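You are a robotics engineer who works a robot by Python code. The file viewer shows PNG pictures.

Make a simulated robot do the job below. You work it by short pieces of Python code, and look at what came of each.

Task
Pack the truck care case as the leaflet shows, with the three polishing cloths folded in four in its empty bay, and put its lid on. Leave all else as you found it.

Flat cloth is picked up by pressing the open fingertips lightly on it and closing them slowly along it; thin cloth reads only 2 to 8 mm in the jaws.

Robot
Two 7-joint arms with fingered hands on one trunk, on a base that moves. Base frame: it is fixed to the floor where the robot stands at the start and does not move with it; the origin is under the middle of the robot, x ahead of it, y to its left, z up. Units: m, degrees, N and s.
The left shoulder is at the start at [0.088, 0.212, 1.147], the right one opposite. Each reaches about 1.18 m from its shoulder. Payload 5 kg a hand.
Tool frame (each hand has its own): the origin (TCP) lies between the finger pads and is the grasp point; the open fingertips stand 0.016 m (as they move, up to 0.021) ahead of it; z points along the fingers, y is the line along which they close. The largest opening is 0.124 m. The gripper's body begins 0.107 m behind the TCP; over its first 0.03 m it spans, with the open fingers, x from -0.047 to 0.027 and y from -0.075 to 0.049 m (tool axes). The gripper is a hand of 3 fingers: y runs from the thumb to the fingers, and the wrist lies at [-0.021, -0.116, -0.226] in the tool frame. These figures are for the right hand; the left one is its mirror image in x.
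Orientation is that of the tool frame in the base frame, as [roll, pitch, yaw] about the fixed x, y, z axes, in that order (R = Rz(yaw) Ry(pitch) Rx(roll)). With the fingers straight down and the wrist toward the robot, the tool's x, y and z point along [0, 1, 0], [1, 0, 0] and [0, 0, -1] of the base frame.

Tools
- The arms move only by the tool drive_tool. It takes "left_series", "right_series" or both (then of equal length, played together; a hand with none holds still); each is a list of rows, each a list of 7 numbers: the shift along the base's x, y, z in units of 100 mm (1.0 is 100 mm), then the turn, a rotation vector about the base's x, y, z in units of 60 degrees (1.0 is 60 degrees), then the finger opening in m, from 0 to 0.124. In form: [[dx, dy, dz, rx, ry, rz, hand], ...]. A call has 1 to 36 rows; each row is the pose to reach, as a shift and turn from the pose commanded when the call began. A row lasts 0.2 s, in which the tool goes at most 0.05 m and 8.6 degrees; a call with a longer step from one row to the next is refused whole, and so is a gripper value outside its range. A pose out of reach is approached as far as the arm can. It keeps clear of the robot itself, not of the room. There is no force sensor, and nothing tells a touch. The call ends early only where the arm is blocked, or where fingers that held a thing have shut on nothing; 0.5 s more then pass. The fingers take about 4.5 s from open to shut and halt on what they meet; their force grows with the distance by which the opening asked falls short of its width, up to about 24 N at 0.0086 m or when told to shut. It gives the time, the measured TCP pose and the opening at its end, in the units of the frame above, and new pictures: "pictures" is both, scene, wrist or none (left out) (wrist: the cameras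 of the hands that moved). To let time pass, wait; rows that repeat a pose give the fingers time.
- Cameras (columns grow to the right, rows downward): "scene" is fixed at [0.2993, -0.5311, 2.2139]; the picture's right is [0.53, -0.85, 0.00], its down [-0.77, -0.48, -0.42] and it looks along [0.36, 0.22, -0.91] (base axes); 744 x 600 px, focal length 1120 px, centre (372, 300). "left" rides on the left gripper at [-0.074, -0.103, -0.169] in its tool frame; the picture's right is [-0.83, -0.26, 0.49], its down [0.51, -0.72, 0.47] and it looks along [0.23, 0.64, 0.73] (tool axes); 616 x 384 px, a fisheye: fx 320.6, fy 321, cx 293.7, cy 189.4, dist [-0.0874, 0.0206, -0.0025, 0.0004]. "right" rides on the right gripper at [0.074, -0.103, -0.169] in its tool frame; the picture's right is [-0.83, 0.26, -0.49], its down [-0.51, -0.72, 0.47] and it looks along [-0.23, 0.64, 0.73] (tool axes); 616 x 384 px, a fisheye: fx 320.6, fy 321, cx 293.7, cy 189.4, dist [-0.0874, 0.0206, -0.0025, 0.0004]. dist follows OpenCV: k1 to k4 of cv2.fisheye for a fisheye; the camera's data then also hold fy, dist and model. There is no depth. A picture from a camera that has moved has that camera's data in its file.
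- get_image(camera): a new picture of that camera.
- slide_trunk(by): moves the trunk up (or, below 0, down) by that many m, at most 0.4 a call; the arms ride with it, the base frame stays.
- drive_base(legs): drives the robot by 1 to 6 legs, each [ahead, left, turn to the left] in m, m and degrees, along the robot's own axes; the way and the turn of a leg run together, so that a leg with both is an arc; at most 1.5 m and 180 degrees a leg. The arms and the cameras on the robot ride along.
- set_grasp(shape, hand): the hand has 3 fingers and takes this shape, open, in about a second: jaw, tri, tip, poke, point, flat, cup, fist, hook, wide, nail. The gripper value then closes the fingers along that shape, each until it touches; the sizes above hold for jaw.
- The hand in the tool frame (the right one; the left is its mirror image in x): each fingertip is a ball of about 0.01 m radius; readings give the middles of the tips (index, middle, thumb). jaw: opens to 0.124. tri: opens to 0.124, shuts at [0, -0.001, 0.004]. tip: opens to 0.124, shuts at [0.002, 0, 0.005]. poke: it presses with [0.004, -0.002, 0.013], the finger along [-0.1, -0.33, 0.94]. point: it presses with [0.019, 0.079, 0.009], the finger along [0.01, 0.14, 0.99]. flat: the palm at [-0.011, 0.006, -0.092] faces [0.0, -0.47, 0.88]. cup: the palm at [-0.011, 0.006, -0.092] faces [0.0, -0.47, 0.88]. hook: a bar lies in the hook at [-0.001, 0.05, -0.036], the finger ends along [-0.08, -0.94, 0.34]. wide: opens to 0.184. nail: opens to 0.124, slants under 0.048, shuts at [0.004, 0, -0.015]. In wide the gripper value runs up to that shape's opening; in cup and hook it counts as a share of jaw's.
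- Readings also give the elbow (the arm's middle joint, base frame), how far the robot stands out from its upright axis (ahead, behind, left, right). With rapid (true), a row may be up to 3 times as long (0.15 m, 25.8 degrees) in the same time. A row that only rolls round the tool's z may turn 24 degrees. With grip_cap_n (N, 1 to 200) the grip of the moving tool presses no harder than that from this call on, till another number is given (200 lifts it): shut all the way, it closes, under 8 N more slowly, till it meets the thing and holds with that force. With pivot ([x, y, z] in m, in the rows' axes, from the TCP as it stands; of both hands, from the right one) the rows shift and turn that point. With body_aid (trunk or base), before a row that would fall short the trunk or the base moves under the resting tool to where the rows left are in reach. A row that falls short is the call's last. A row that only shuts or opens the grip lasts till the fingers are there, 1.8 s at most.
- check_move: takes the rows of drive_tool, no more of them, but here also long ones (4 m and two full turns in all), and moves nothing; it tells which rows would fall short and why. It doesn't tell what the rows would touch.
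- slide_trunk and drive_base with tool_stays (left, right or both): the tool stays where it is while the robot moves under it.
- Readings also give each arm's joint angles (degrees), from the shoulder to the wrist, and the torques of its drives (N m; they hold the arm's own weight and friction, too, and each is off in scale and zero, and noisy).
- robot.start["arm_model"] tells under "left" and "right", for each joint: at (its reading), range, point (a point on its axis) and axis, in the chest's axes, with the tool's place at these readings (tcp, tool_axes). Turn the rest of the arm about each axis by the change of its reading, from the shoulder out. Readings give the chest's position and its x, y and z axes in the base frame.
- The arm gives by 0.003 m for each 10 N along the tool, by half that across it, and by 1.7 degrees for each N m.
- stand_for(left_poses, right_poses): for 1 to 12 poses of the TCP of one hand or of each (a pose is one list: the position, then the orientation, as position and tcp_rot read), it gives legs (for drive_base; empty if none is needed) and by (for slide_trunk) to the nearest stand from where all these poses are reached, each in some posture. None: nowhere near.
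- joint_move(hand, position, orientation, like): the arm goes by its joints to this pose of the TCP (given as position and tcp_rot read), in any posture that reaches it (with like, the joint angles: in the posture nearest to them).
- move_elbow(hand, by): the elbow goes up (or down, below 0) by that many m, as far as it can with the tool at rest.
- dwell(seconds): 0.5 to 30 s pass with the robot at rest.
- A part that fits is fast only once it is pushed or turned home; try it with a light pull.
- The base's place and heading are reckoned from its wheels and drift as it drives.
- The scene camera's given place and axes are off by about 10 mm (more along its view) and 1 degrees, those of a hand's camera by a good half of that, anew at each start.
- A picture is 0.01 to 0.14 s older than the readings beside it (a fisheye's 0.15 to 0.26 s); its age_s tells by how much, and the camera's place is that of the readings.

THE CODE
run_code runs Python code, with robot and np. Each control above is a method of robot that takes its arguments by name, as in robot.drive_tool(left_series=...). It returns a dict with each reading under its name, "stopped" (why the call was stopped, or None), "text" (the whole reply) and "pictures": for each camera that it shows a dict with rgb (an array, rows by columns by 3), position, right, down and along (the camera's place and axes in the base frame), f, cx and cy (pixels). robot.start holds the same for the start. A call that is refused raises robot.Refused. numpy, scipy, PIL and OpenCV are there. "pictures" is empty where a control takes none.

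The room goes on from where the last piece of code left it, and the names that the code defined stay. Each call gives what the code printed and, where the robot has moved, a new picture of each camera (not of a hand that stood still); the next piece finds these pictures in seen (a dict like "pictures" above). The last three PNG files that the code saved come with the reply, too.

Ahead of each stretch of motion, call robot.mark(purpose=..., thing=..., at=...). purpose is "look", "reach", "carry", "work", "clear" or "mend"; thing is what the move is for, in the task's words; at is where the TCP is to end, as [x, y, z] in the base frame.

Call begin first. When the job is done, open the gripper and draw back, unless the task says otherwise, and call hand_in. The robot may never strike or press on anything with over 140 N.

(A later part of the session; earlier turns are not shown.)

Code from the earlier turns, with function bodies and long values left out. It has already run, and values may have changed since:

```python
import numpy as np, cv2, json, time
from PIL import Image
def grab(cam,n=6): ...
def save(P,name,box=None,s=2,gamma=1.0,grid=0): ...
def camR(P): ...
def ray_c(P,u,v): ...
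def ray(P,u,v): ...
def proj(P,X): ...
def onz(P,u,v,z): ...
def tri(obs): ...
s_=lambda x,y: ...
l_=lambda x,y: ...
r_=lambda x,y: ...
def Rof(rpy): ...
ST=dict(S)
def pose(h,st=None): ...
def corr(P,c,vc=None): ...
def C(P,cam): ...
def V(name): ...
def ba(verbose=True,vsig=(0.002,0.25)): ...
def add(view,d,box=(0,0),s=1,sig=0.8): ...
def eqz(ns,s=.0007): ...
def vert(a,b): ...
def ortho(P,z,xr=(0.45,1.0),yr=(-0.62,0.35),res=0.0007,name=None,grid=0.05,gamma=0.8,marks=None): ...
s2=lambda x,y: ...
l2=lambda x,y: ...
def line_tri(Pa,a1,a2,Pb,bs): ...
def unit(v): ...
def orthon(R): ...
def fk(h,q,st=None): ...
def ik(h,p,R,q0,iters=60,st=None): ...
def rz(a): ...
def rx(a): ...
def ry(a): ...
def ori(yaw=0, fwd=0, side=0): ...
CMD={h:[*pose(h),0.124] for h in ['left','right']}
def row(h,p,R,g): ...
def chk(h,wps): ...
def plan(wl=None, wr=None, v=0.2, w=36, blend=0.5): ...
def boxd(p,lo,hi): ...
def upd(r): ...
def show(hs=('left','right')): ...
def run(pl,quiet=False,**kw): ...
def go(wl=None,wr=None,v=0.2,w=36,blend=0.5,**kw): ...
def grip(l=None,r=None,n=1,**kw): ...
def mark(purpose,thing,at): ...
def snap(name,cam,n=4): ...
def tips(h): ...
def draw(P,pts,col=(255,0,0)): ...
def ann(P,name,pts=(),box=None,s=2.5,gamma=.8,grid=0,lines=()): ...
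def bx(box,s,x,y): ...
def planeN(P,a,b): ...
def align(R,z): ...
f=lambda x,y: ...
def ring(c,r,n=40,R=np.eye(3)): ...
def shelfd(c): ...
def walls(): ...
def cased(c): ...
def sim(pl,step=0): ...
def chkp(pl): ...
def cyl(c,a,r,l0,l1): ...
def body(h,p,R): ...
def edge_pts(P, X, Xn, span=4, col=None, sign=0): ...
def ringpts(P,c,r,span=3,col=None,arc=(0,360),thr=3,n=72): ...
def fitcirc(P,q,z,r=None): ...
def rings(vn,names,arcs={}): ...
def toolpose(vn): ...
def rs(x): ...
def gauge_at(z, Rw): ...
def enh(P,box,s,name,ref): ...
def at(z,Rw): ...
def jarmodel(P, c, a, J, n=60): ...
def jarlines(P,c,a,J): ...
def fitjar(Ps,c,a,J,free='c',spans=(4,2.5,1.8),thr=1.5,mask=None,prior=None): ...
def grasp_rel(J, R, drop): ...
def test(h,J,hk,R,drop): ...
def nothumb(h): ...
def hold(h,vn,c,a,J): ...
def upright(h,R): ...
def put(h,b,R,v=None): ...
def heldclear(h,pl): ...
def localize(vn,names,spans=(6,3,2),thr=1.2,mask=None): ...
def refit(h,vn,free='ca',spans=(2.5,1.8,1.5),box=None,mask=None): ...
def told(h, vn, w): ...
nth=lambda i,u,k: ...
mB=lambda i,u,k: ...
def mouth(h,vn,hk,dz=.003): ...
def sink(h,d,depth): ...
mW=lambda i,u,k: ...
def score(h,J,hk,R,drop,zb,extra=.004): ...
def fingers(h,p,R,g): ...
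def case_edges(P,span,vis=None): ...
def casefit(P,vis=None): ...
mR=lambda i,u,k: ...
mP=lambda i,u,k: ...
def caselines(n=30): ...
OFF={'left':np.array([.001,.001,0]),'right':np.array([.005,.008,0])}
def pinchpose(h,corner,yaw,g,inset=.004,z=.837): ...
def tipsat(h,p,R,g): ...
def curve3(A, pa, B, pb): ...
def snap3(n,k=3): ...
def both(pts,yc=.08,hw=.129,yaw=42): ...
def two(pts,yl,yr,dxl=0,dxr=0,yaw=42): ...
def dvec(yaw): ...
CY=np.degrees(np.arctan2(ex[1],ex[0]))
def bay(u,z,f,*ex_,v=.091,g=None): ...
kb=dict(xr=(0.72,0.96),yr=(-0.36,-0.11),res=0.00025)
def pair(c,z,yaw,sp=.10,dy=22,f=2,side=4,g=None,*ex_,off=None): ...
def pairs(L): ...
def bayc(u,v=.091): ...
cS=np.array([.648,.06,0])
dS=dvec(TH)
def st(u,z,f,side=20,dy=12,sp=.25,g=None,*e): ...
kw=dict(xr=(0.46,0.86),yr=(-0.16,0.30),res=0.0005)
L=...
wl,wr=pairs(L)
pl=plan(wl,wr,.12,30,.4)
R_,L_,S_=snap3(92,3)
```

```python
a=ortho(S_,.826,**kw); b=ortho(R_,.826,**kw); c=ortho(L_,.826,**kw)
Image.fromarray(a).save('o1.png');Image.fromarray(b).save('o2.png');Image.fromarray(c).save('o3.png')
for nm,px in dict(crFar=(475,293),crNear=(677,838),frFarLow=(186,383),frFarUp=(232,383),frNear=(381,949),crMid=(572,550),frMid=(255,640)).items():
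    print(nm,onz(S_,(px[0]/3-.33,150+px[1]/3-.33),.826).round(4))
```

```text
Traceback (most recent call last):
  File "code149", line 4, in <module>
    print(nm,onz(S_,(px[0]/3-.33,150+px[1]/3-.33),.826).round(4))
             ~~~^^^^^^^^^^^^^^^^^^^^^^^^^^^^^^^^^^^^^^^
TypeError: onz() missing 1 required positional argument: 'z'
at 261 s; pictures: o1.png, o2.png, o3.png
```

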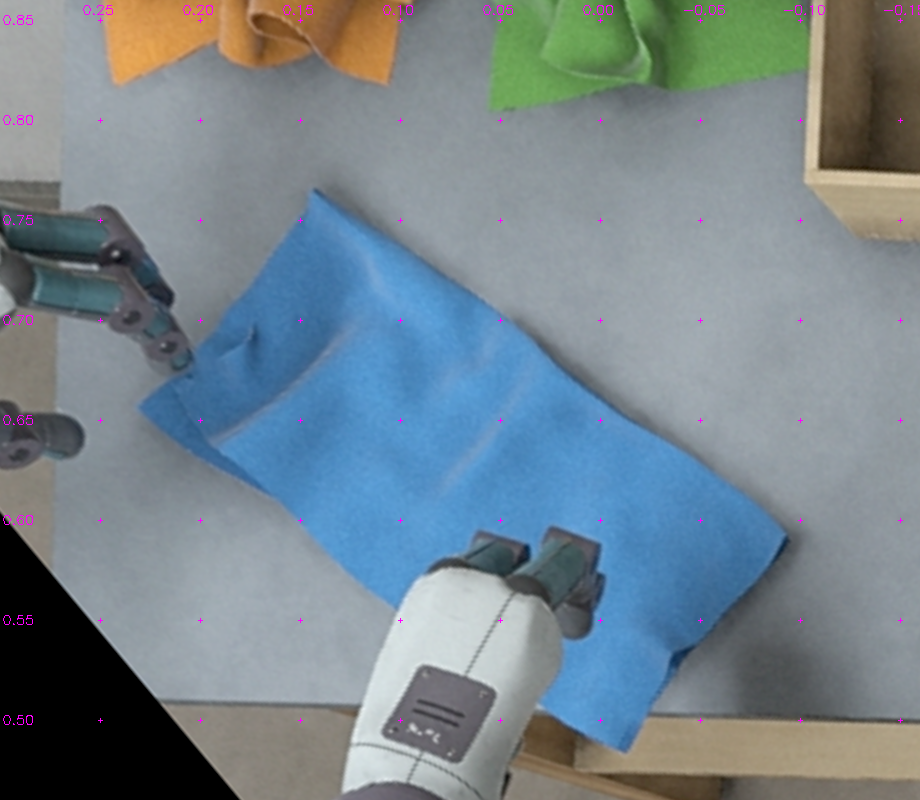

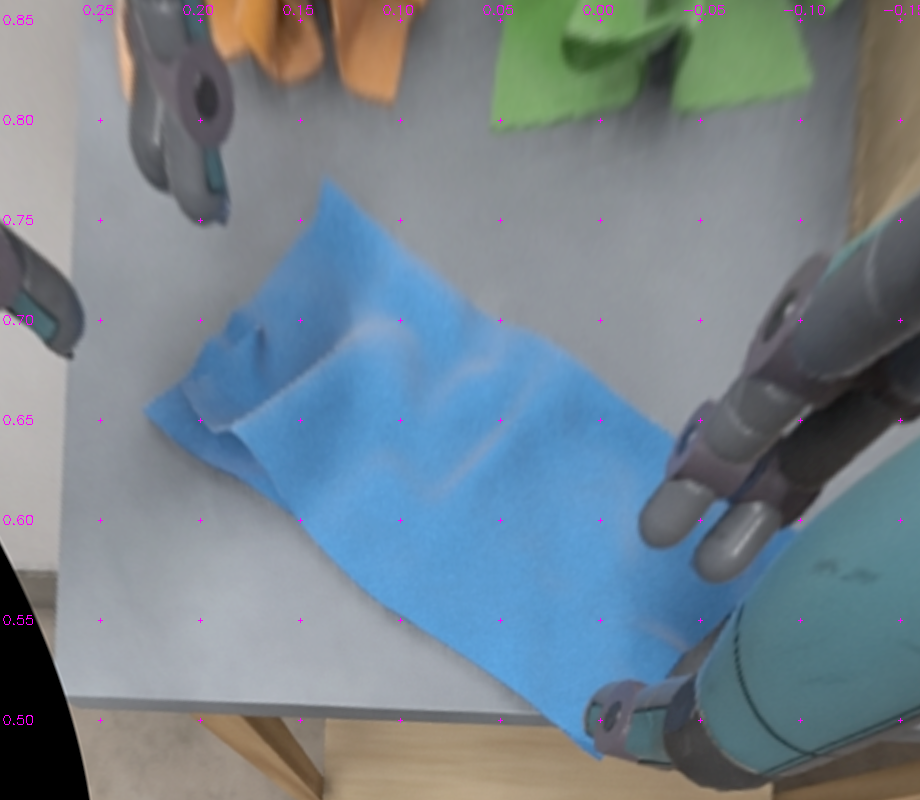

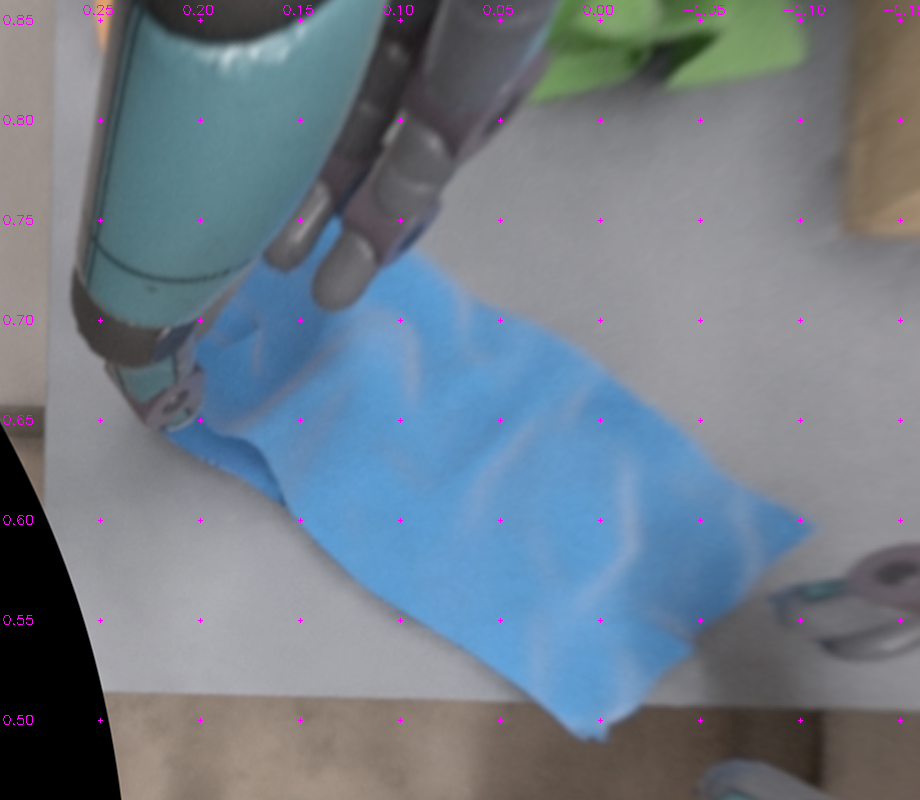

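```python
cB=np.array([.6235,.068]); y0=54
for g in (.08,.07,.06,.05,.04,.03,.02,.01,0):
    l,r=pair(cB,.8365,y0,.10,22,2,4,g)
    try:
        print(g,np.round(tipsat('right',r[0],r[1],g),4).tolist())
    except Exception as e: print(e); break
print(ST['left_fingertips'],ST['right_fingertips'])
```

```text
0.08 [[0.6628, 0.0831, 0.8231], [0.6866, 0.0772, 0.8214], [0.6506, -0.0169, 0.8188]]
0.07 [[0.6616, 0.0782, 0.823], [0.6854, 0.0723, 0.8212], [0.6518, -0.012, 0.819]]
0.06 [[0.6604, 0.0734, 0.8228], [0.6842, 0.0675, 0.8211], [0.653, -0.0072, 0.8191]]
0.05 [[0.6592, 0.0685, 0.8226], [0.683, 0.0626, 0.8209], [0.6542, -0.0023, 0.8193]]
0.04 [[0.658, 0.0637, 0.8224], [0.6818, 0.0578, 0.8207], [0.6554, 0.0025, 0.8195]]
0.03 [[0.6568, 0.0588, 0.8223], [0.6806, 0.0529, 0.8205], [0.6566, 0.0074, 0.8197]]
0.02 [[0.6556, 0.054, 0.8221], [0.6794, 0.0481, 0.8204], [0.6578, 0.0122, 0.8198]]
0.01 [[0.6544, 0.0491, 0.8219], [0.6782, 0.0432, 0.8202], [0.659, 0.0171, 0.82]]
0 [[0.6531, 0.0443, 0.8217], [0.677, 0.0384, 0.82], [0.6602, 0.0219, 0.8202]]
[[-0.0115, 0.0319, 0.0052], [0.0121, 0.0317, 0.0055], [0.0005, -0.0328, 0.0023]] [[0.0121, 0.0325, 0.005], [-0.0121, 0.0312, 0.0048], [0.0005, -0.033, 0.0043]]
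at 261 s; pictures: none, as the robot has not moved
```

```python
c0=cS+dS*-.085
def swing(c0,z0,ya,spa,dya,fa,sa,c1,z1,yb,spb,dyb,fb,sb,g0,g1,n=4):
    L=[]
    for t in np.linspace(0,1,n+1)[1:]:
        f=lambda a,b:a+(b-a)*t
        L.append(pair(f(np.array(c0[:2]),np.array(c1[:2])),f(z0,z1),f(ya,yb),f(spa,spb),f(dya,dyb),f(fa,fb),f(sa,sb),f(g0,g1)))
    return L
L=swing(c0,.905,-35,.24,12,6,10,cB,.865,54,.10,22,2,4,.045,.066)
L.append(pair(cB,.8385,54,.10,22,2,4,.066,.05))
wl,wr=pairs(L)
pl=plan(wl,wr,.2,36,.4); sim(pl,3); chkp(pl)
```

```text
left 0 [0.644 0.205 0.904] [108.  53. -74.  98.  93. -52.  -3.] elbow [0.25 0.62 1.08] wrist [0.59  0.346 1.11 ] shelf 0.139 case 0.326 fing 0.295
left 3 [0.617 0.199 0.897] [109.  56. -78. 109.  73. -51.  27.] elbow [0.23 0.64 1.09] wrist [0.528 0.315 1.105] shelf 0.189 case 0.329 fing 0.298
left 6 [0.594 0.179 0.888] [108.  54. -79. 117.  54. -61.  57.] elbow [0.24 0.63 1.08] wrist [0.478 0.26  1.1  ] shelf 0.212 case 0.321 fing 0.293
left 9 [0.581 0.152 0.88 ] [108.  48. -80. 120.  43. -78.  79.] elbow [0.27 0.6  1.07] wrist [0.45  0.191 1.094] shelf 0.228 case 0.303 fing 0.281
left 12 [0.578 0.12  0.871] [108.  40. -81. 118.  40. -94.  95.] elbow [0.32 0.54 1.06] wrist [0.446 0.117 1.089] shelf 0.237 case 0.279 fing 0.266
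left 15 [0.582 0.097 0.858] [ 107.   33.  -81.  114.   39. -105.  106.] elbow [0.34 0.49 1.04] wrist [0.457 0.063 1.077] shelf 0.246 case 0.257 fing 0.253
left 18 [0.582 0.096 0.838] [ 106.   33.  -82.  113.   38. -104.  106.] elbow [0.34 0.49 1.03] wrist [0.458 0.062 1.058] shelf 0.256 case 0.249 fing 0.253
left 19 rows; clear shelf 0.139 case 0.249 fingers-case 0.253 table 0.073; ik err 0.0002; max dq 11 [ 106.   33.  -82.  113.   38. -104.  106.]
right 0 [0.513 0.002 0.904] [  82.   30.  -52.  130.   20. -113.   82.] elbow [ 0.27 -0.38  0.89] wrist [ 0.363 -0.004  1.11 ] shelf 0.265 case 0.235 fing 0.209
right 3 [ 0.558 -0.007  0.897] [ 82.  36. -49. 124.  32. -94.  65.] elbow [ 0.26 -0.42  0.91] wrist [ 0.42  -0.057  1.105] shelf 0.230 case 0.187 fing 0.163
right 6 [ 0.6   -0.005  0.888] [ 85.  38. -49. 114.  46. -78.  41.] elbow [ 0.26 -0.43  0.93] wrist [ 0.491 -0.095  1.099] shelf 0.205 case 0.153 fing 0.142
right 9 [0.632 0.006 0.88 ] [ 89.  36. -50. 103.  62. -71.  15.] elbow [ 0.28 -0.42  0.94] wrist [ 0.561 -0.112  1.094] shelf 0.147 case 0.143 fing 0.151
right 12 [0.653 0.02  0.871] [ 92.  32. -52.  91.  77. -72. -13.] elbow [ 0.31 -0.39  0.96] wrist [ 0.626 -0.11   1.088] shelf 0.090 case 0.129 fing 0.133
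right 15 [0.664 0.031 0.858] [ 94.  28. -53.  82.  85. -76. -32.] elbow [ 0.33 -0.36  0.96] wrist [ 0.669 -0.098  1.077] shelf 0.063 case 0.117 fing 0.123
right 18 [0.664 0.031 0.838] [ 93.  27. -53.  82.  85. -75. -33.] elbow [ 0.33 -0.36  0.95] wrist [ 0.67  -0.098  1.058] shelf 0.077 case 0.106 fing 0.120
right 19 rows; clear shelf 0.063 case 0.106 fingers-case 0.120 table 0.073; ik err 0.0001; max dq 9 [ 93.  27. -53.  82.  85. -75. -33.]
 hands apart: min 0.019 at row 18, end 0.019
every row is in reach
left
at 261 s; pictures: scene
```

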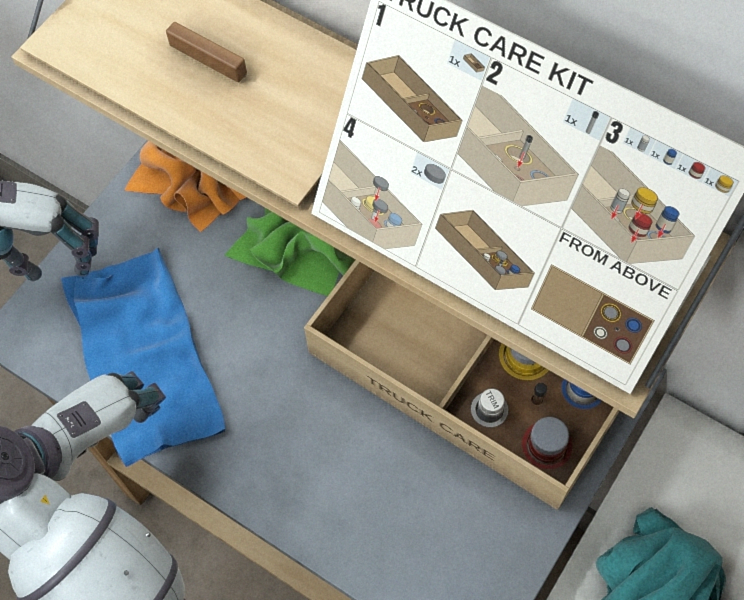

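```python
mark('reach','blue polishing cloth',wr[-1][0]); run(pl)
R_,L_,S_=snap3(93,3)
print(tips('left')+OFF['left'],tips('right')+OFF['right'])
ortho(S_,.826,name='o1.png',marks=[t[:2] for h in ('left','right') for t in tips(h)+OFF[h]],**kw);save(L_,'l93.png');save(R_,'r93.png')
```

```text
t 265.5 chest [-0.0807, 0.0504, 1.1627]
left pos [0.5828 0.0963 0.8385] dev mm [ 0.8 -0.1  0. ] deg [-0.1 -0.  -0.2] grip 0.0643 q [105.3, 32.6, -81.4, 113.3, 37.3, -103.7, 105.8] elbow [0.341, 0.4891, 1.029] tau [34.86, 3.53, 24.06, 3.13, -1.41, 0.31, -0.32]
right pos [0.6647 0.0318 0.8389] dev mm [1.  0.5 0.4] deg [-0.1  0.1 -0.2] grip 0.0647 q [92.3, 26.6, -51.2, 81.6, 83.2, -76.6, -33.2] elbow [0.3258, -0.352, 0.9471] tau [47.56, 3.52, 17.36, 5.83, 0.59, 0.93, -0.39]
[[0.6256 0.1092 0.836 ]
 [0.6134 0.1289 0.8343]
 [0.5477 0.0742 0.8339]] [[ 0.6638  0.0826  0.8361]
 [ 0.6864  0.0767  0.8347]
 [ 0.6543 -0.0032  0.8333]]
at 266 s; pictures: scene, right, left, o1.png, l93.png, r93.png
```

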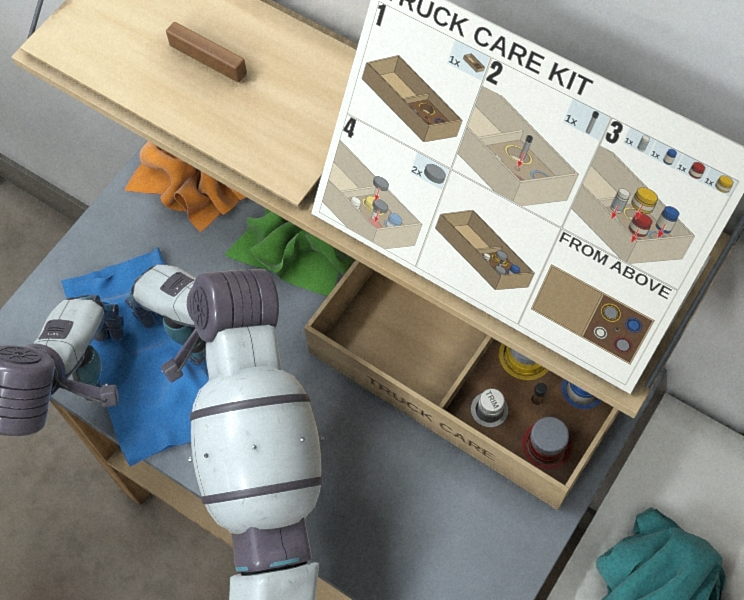

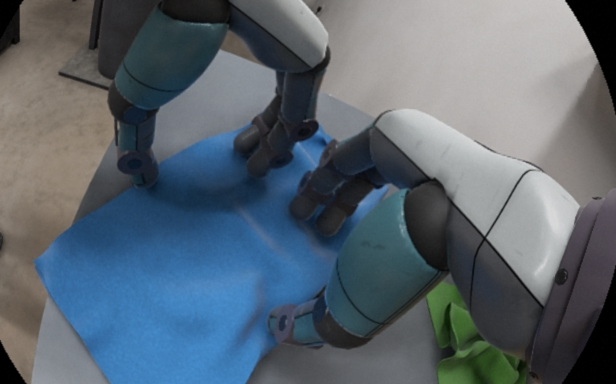

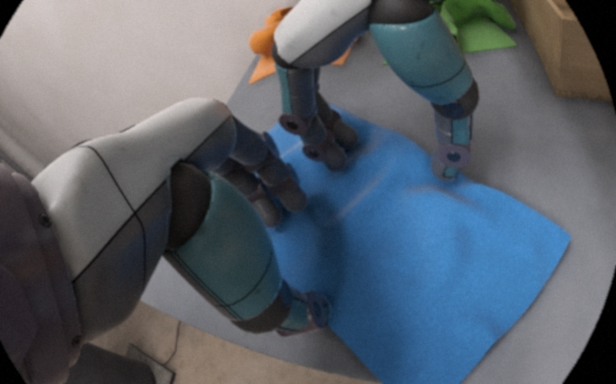

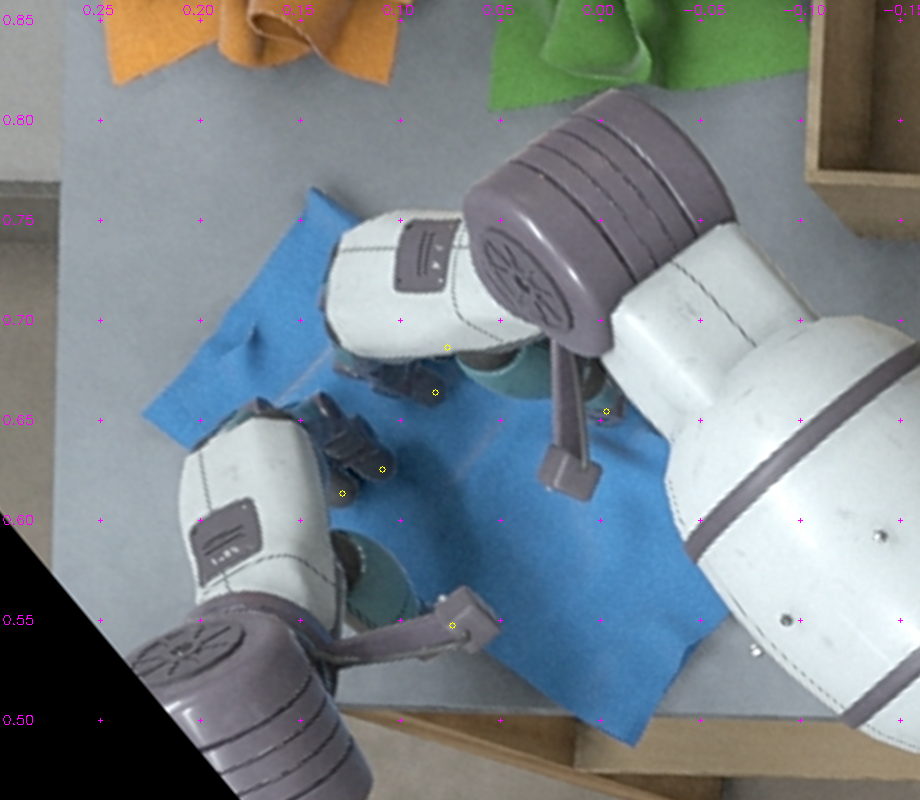

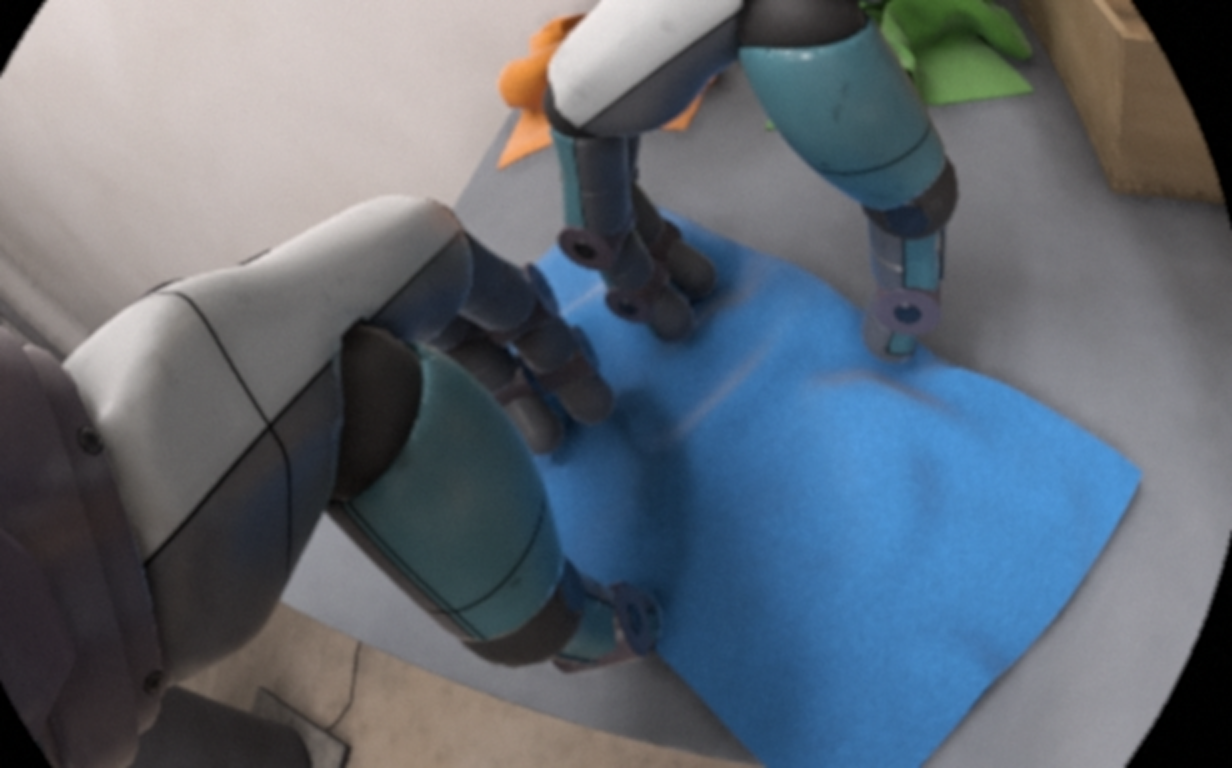

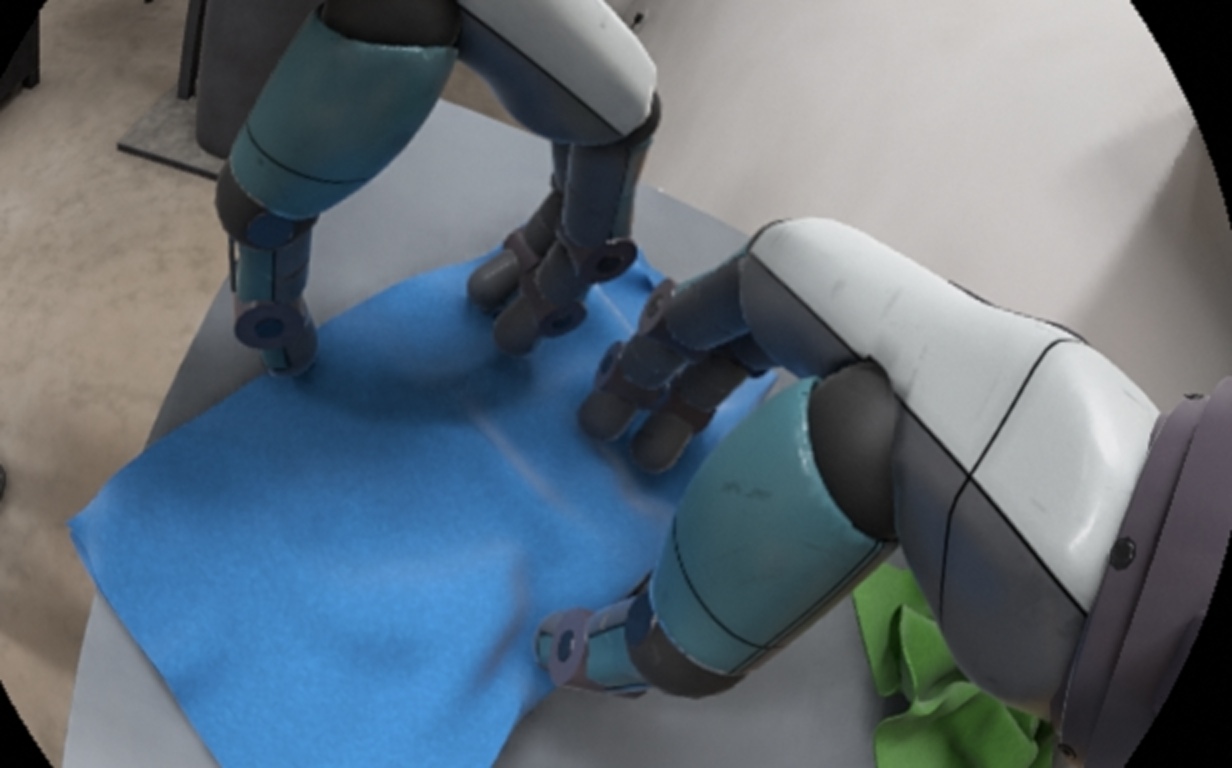

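```python
L=[pair(cB,.8365,54,.10,22,2,4,.066,.02),pair(cB,.836,54,.106,22,2,4,.034,.02,1.4)]
wl,wr=pairs(L); pl=plan(wl,wr,.2,36,.2)
mark('work','blue polishing cloth',wr[-1][0]); run(pl)
R_,L_,S_=snap3(94,3)
print(tips('left')+OFF['left'],tips('right')+OFF['right'])
ortho(S_,.826,name='o1.png',marks=[t[:2] for h in ('left','right') for t in tips(h)+OFF[h]],**kw);save(L_,'l94.png');save(R_,'r94.png')
```

```text
t 268.6 chest [-0.081, 0.0506, 1.1627]
left pos [0.5805 0.0985 0.8361] dev mm [0.9 0.3 0.1] deg [-0.  -0.1 -0.1] grip 0.0265 q [105.0, 32.9, -81.4, 113.7, 37.0, -103.7, 105.9] elbow [0.339, 0.4912, 1.027] tau [36.13, 2.19, 21.54, 4.63, -1.12, 0.2, -0.28]
right pos [0.6664 0.0299 0.8367] dev mm [0.3 0.4 0.7] deg [ 0.   0.1 -0.2] grip 0.0267 q [92.2, 26.6, -51.1, 81.2, 83.3, -76.5, -33.7] elbow [0.325, -0.3511, 0.9469] tau [47.81, 4.37, 17.78, 6.11, 0.48, 0.76, -0.3]
[[0.6063 0.0999 0.8329]
 [0.5936 0.1222 0.8311]
 [0.5673 0.0895 0.8337]] [[0.66   0.0605 0.8349]
 [0.6831 0.0562 0.8337]
 [0.6618 0.0209 0.8336]]
at 269 s; pictures: scene, right, left, o1.png, l94.png, r94.png
```

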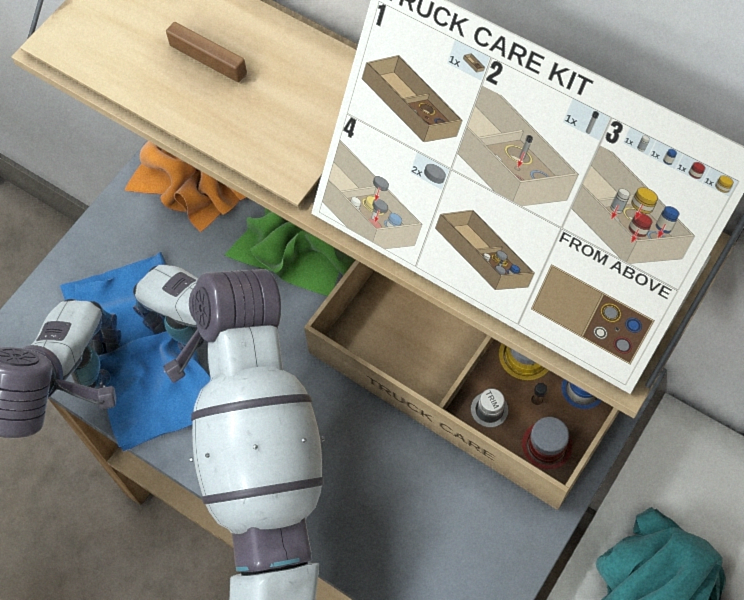

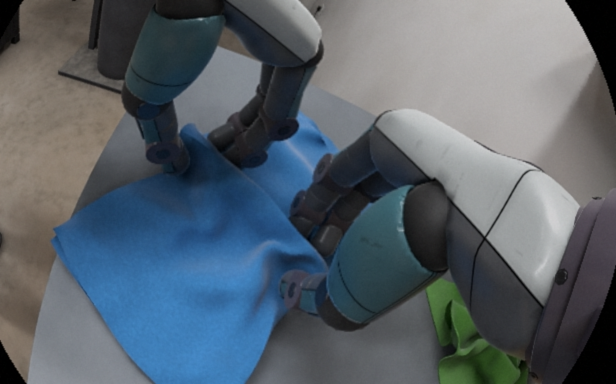

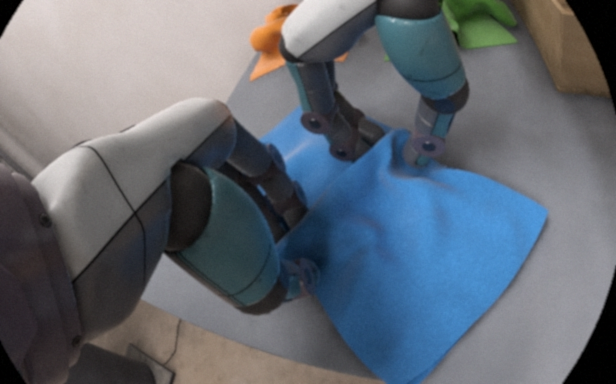

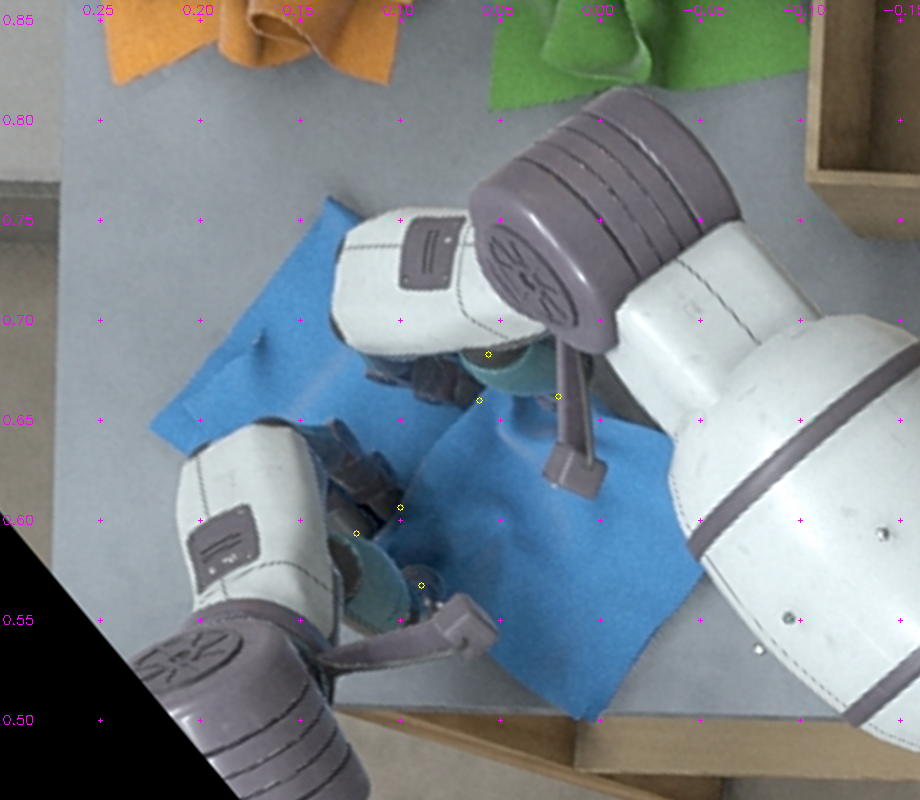

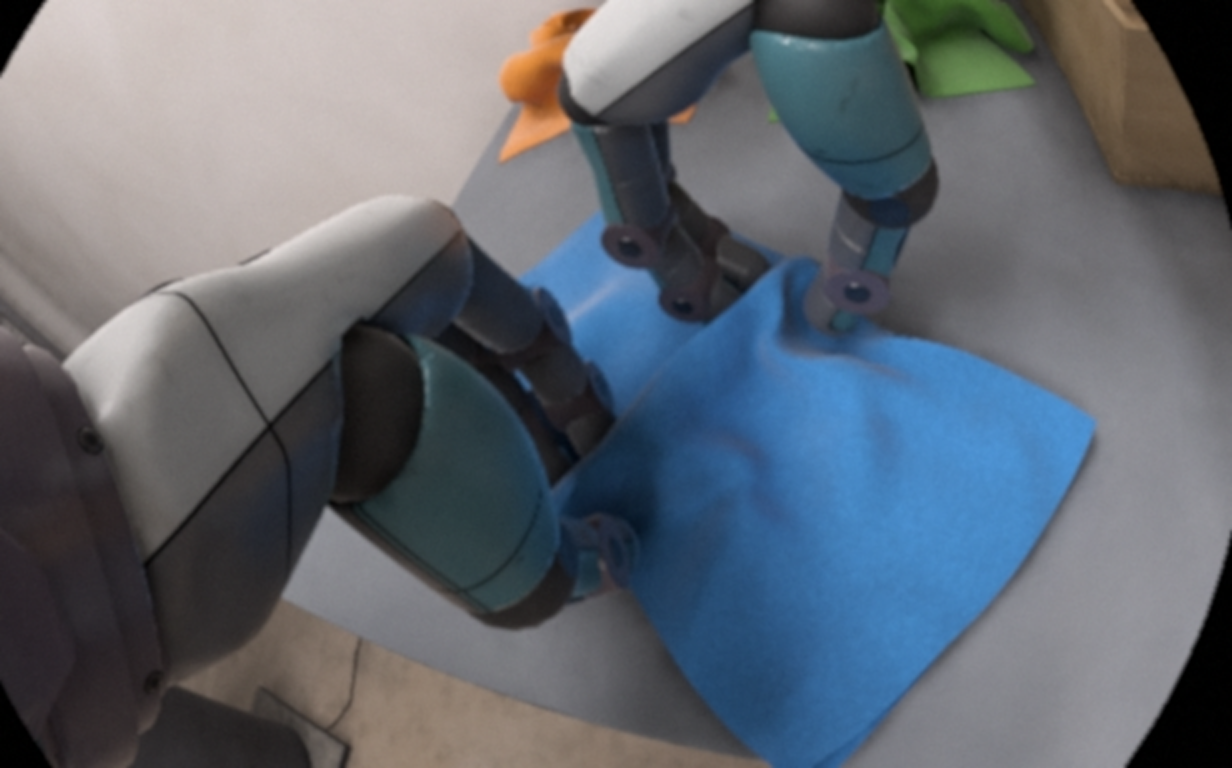

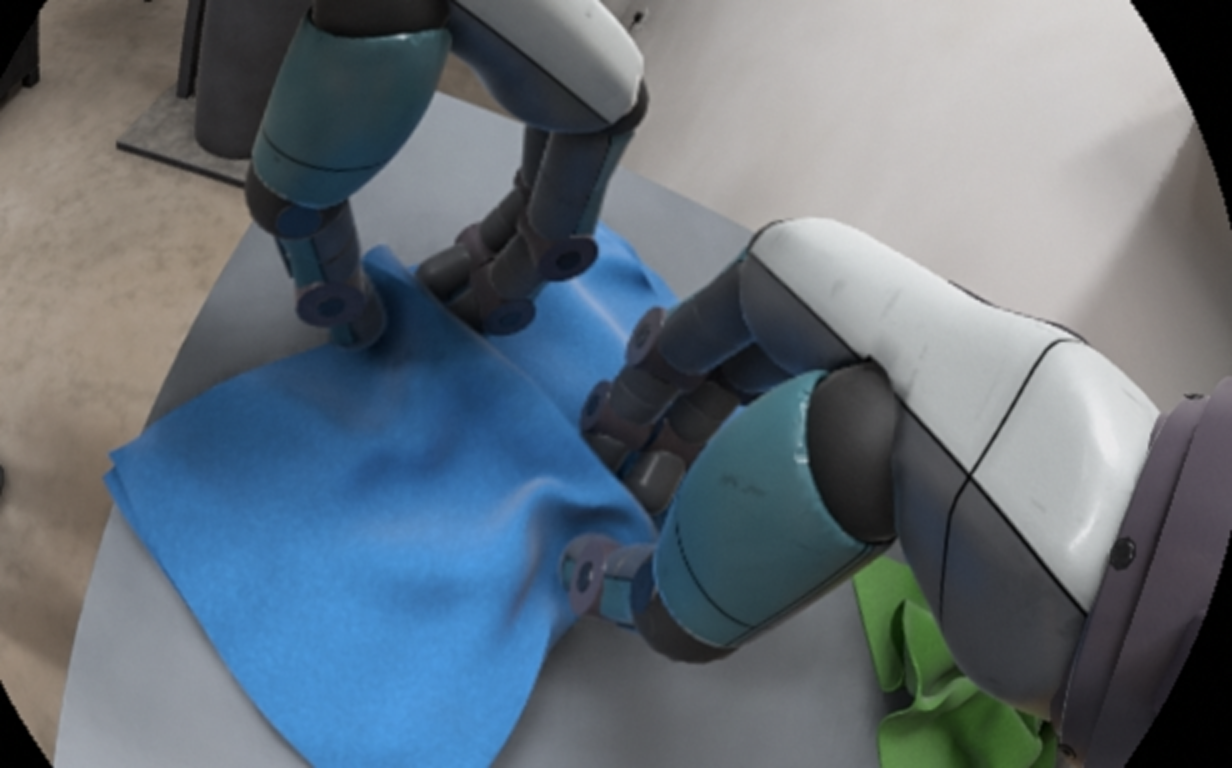

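```python
d54=dvec(54)[:2]; cB2=cB+d54*.010
L=[pair(cB2,.836,54,.106,22,2,4,.004,.02,.9),pair(cB2,.8365,54,.106,22,2,4,0,.02,.5)]
wl,wr=pairs(L); pl=plan(wl,wr,.2,36,.2); run(pl,grip_cap_n=15)
L=[pair(cB2,.86,54,.106,22,2,4,0,.06),pair(cB2+[0,-.01],.93,51,.104,22,3,4,0,.12),pair([.632,.03],.985,45,.102,22,5,4,0,.15)]
wl,wr=pairs(L); pl=plan(wl,wr,.2,36,.4); sim(pl)
if min(ST['left_opening'],ST['right_opening'])>.003 if 'left_opening' in ST else False:
    print('ok')
print([k for k in ST if 'left' in k])
```

```text
t 271.2 chest [-0.0809, 0.0505, 1.1627]
left pos [0.5862 0.1058 0.8362] dev mm [ 0.7 -0.4 -0.3] deg [-0.  -0.1 -0.1] grip 0.013 q [105.6, 33.7, -81.9, 113.3, 37.4, -102.6, 105.6] elbow [0.338, 0.497, 1.0321] tau [34.99, 2.87, 20.55, 3.28, -0.97, 0.03, -0.29]
right pos [0.672  0.0381 0.8365] dev mm [-0.   0.5  0. ] deg [ 0.   0.1 -0.2] grip 0.0115 q [93.1, 25.8, -52.1, 79.8, 83.6, -75.8, -33.8] elbow [0.3311, -0.3449, 0.9511] tau [48.54, 4.66, 18.22, 5.22, 0.19, 1.04, -0.39]
left 10 rows; clear shelf 0.150 case 0.250 fingers-case 0.232 table 0.074; ik err 0.0001; max dq 2 [ 116.   30.  -76.  114.   45. -106.   96.]
right 10 rows; clear shelf 0.031 case 0.107 fingers-case 0.128 table 0.074; ik err 0.0001; max dq 2 [ 99.  32. -47.  87.  86. -80. -21.]
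 hands apart: min 0.034 at row 0, end 0.037
['left_position', 'left_tcp_rot', 'left_grip_width', 'left_shape', 'left_fingertips', 'left_joint angles', 'left_joint torques', 'left_elbow', 'trunk travel left (down, up)', "left joints allow a turn about the tool's z of", 'stopped in row 6 (left hand)', 'stopped in row 7 (left hand)']
at 271 s; pictures: scene, right, left
```

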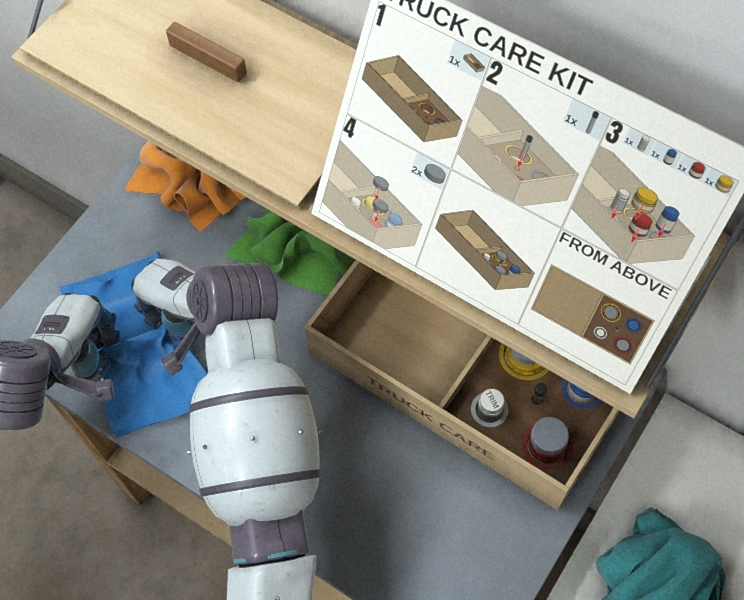

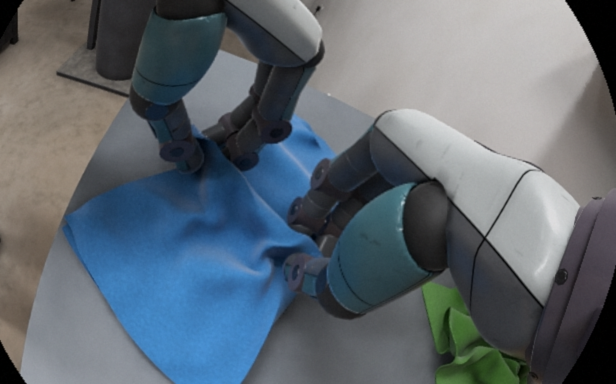

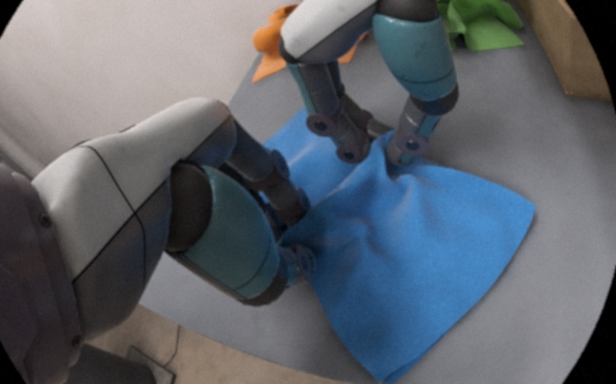

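```python
L=[pair(cB2,.86,54,.106,22,2,4,0,.06),pair(cB2+[0,-.008],.925,51,.104,22,3,4,0,.12),pair([.628,.03],.975,44,.102,22,6,4,0,.15),pair([.635,-.08],.99,26,.10,22,12,4,0),pair(bayc(-.18),.99,CY,.10,22,18,2,0)]
wl,wr=pairs(L); pl=plan(wl,wr,.16,30,.5); sim(pl,3); chkp(pl); print(CY,bayc(-.18))
```

```text
left 0 [0.585 0.106 0.839] [ 106.   34.  -82.  113.   38. -103.  106.] elbow [0.34 0.5  1.03] wrist [0.461 0.072 1.058] shelf 0.253 case 0.250 fing 0.258
left 3 [0.586 0.105 0.876] [ 108.   34.  -80.  114.   40. -105.  104.] elbow [0.34 0.5  1.05] wrist [0.461 0.072 1.095] shelf 0.230 case 0.264 fing 0.256
left 6 [0.589 0.088 0.942] [ 113.   32.  -78.  115.   43. -106.   99.] elbow [0.35 0.49 1.09] wrist [0.455 0.062 1.156] shelf 0.180 case 0.268 fing 0.244
left 9 [0.599 0.028 0.981] [ 116.   28.  -78.  114.   42. -101.   92.] elbow [0.37 0.46 1.11] wrist [0.448 0.026 1.185] shelf 0.150 case 0.241 fing 0.200
left 12 [ 0.617 -0.05   0.99 ] [117.  23. -80. 110.  39. -91.  84.] elbow [0.39 0.42 1.11] wrist [ 0.455 -0.016  1.182] shelf 0.132 case 0.199 fing 0.147
left 15 [ 0.645 -0.131  0.99 ] [117.  18. -81. 102.  38. -76.  72.] elbow [0.4  0.38 1.11] wrist [ 0.486 -0.054  1.173] shelf 0.110 case 0.170 fing 0.109
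left 18 [ 0.661 -0.178  0.99 ] [117.  15. -82.  97.  39. -67.  64.] elbow [0.41 0.35 1.11] wrist [ 0.51  -0.077  1.168] shelf 0.098 case 0.162 fing 0.096
left 19 rows; clear shelf 0.098 case 0.162 fingers-case 0.096 table 0.074; ik err 0.0001; max dq 5 [117.  15. -82.  97.  39. -67.  64.]
right 0 [0.672 0.038 0.839] [ 93.  26. -52.  80.  84. -76. -34.] elbow [ 0.33 -0.35  0.95] wrist [ 0.678 -0.091  1.058] shelf 0.072 case 0.107 fing 0.128
right 3 [0.671 0.035 0.876] [ 95.  26. -51.  81.  84. -78. -31.] elbow [ 0.34 -0.35  0.97] wrist [ 0.675 -0.095  1.095] shelf 0.047 case 0.127 fing 0.133
right 6 [0.667 0.013 0.942] [ 98.  29. -49.  86.  85. -79. -25.] elbow [ 0.33 -0.37  0.99] wrist [ 0.658 -0.123  1.156] shelf 0.038 case 0.153 fing 0.141
right 9 [ 0.661 -0.058  0.981] [ 95.  38. -44.  93.  84. -75. -16.] elbow [ 0.29 -0.44  0.99] wrist [ 0.617 -0.202  1.185] shelf 0.077 case 0.161 fing 0.112
right 12 [ 0.657 -0.147  0.99 ] [ 90.  48. -39. 100.  80. -68.  -6.] elbow [ 0.23 -0.5   0.99] wrist [ 0.568 -0.286  1.183] shelf 0.094 case 0.159 fing 0.098
right 15 [ 0.657 -0.234  0.99 ] [ 84.  57. -35. 106.  71. -62.   7.] elbow [ 0.17 -0.55  1.  ] wrist [ 0.521 -0.344  1.174] shelf 0.097 case 0.161 fing 0.096
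right 18 [ 0.657 -0.284  0.99 ] [ 80.  61. -33. 108.  64. -58.  16.] elbow [ 0.14 -0.57  1.01] wrist [ 0.497 -0.372  1.168] shelf 0.099 case 0.161 fing 0.096
right 19 rows; clear shelf 0.033 case 0.107 fingers-case 0.096 table 0.074; ik err 0.0001; max dq 5 [ 80.  61. -33. 108.  64. -58.  16.]
 hands apart: min 0.034 at row 0, end 0.043
every row is in reach
left 
-2.605322989877668 [ 0.6596 -0.227   0.9053]
at 271 s; pictures: scene
```

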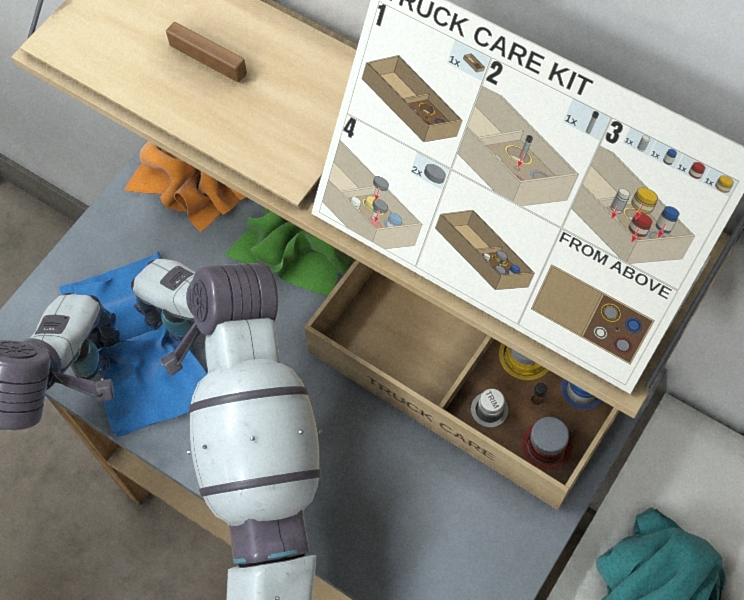

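```python
mark('carry','blue polishing cloth',wr[-1][0]); run(pl)
R_,L_,S_=snap3(95,3)
save(S_,'s95.png',(150,200,550,560),3);save(L_,'l95.png');save(R_,'r95.png')
```

```text
t 275.7 chest [-0.081, 0.0507, 1.1632]
left pos [ 0.6621 -0.1781  0.9901] dev mm [ 1.2 -0.   0.1] deg [ 0.1 -0.   0. ] grip 0.0063 q [117.5, 14.9, -81.7, 96.4, 38.9, -66.6, 63.9] elbow [0.4069, 0.35, 1.114] tau [39.88, -1.15, 24.48, 0.89, -1.3, 0.95, -0.34]
right pos [ 0.6582 -0.2839  0.9896] dev mm [ 1.1  0.4 -0.4] deg [0.2 0.1 0.2] grip 0.0064 q [80.0, 61.1, -32.6, 107.7, 64.4, -58.6, 15.6] elbow [0.137, -0.571, 1.0059] tau [33.76, 20.83, 21.68, 2.9, -0.12, 2.01, -0.2]
at 276 s; pictures: scene, right, left, s95.png, l95.png, r95.png
```

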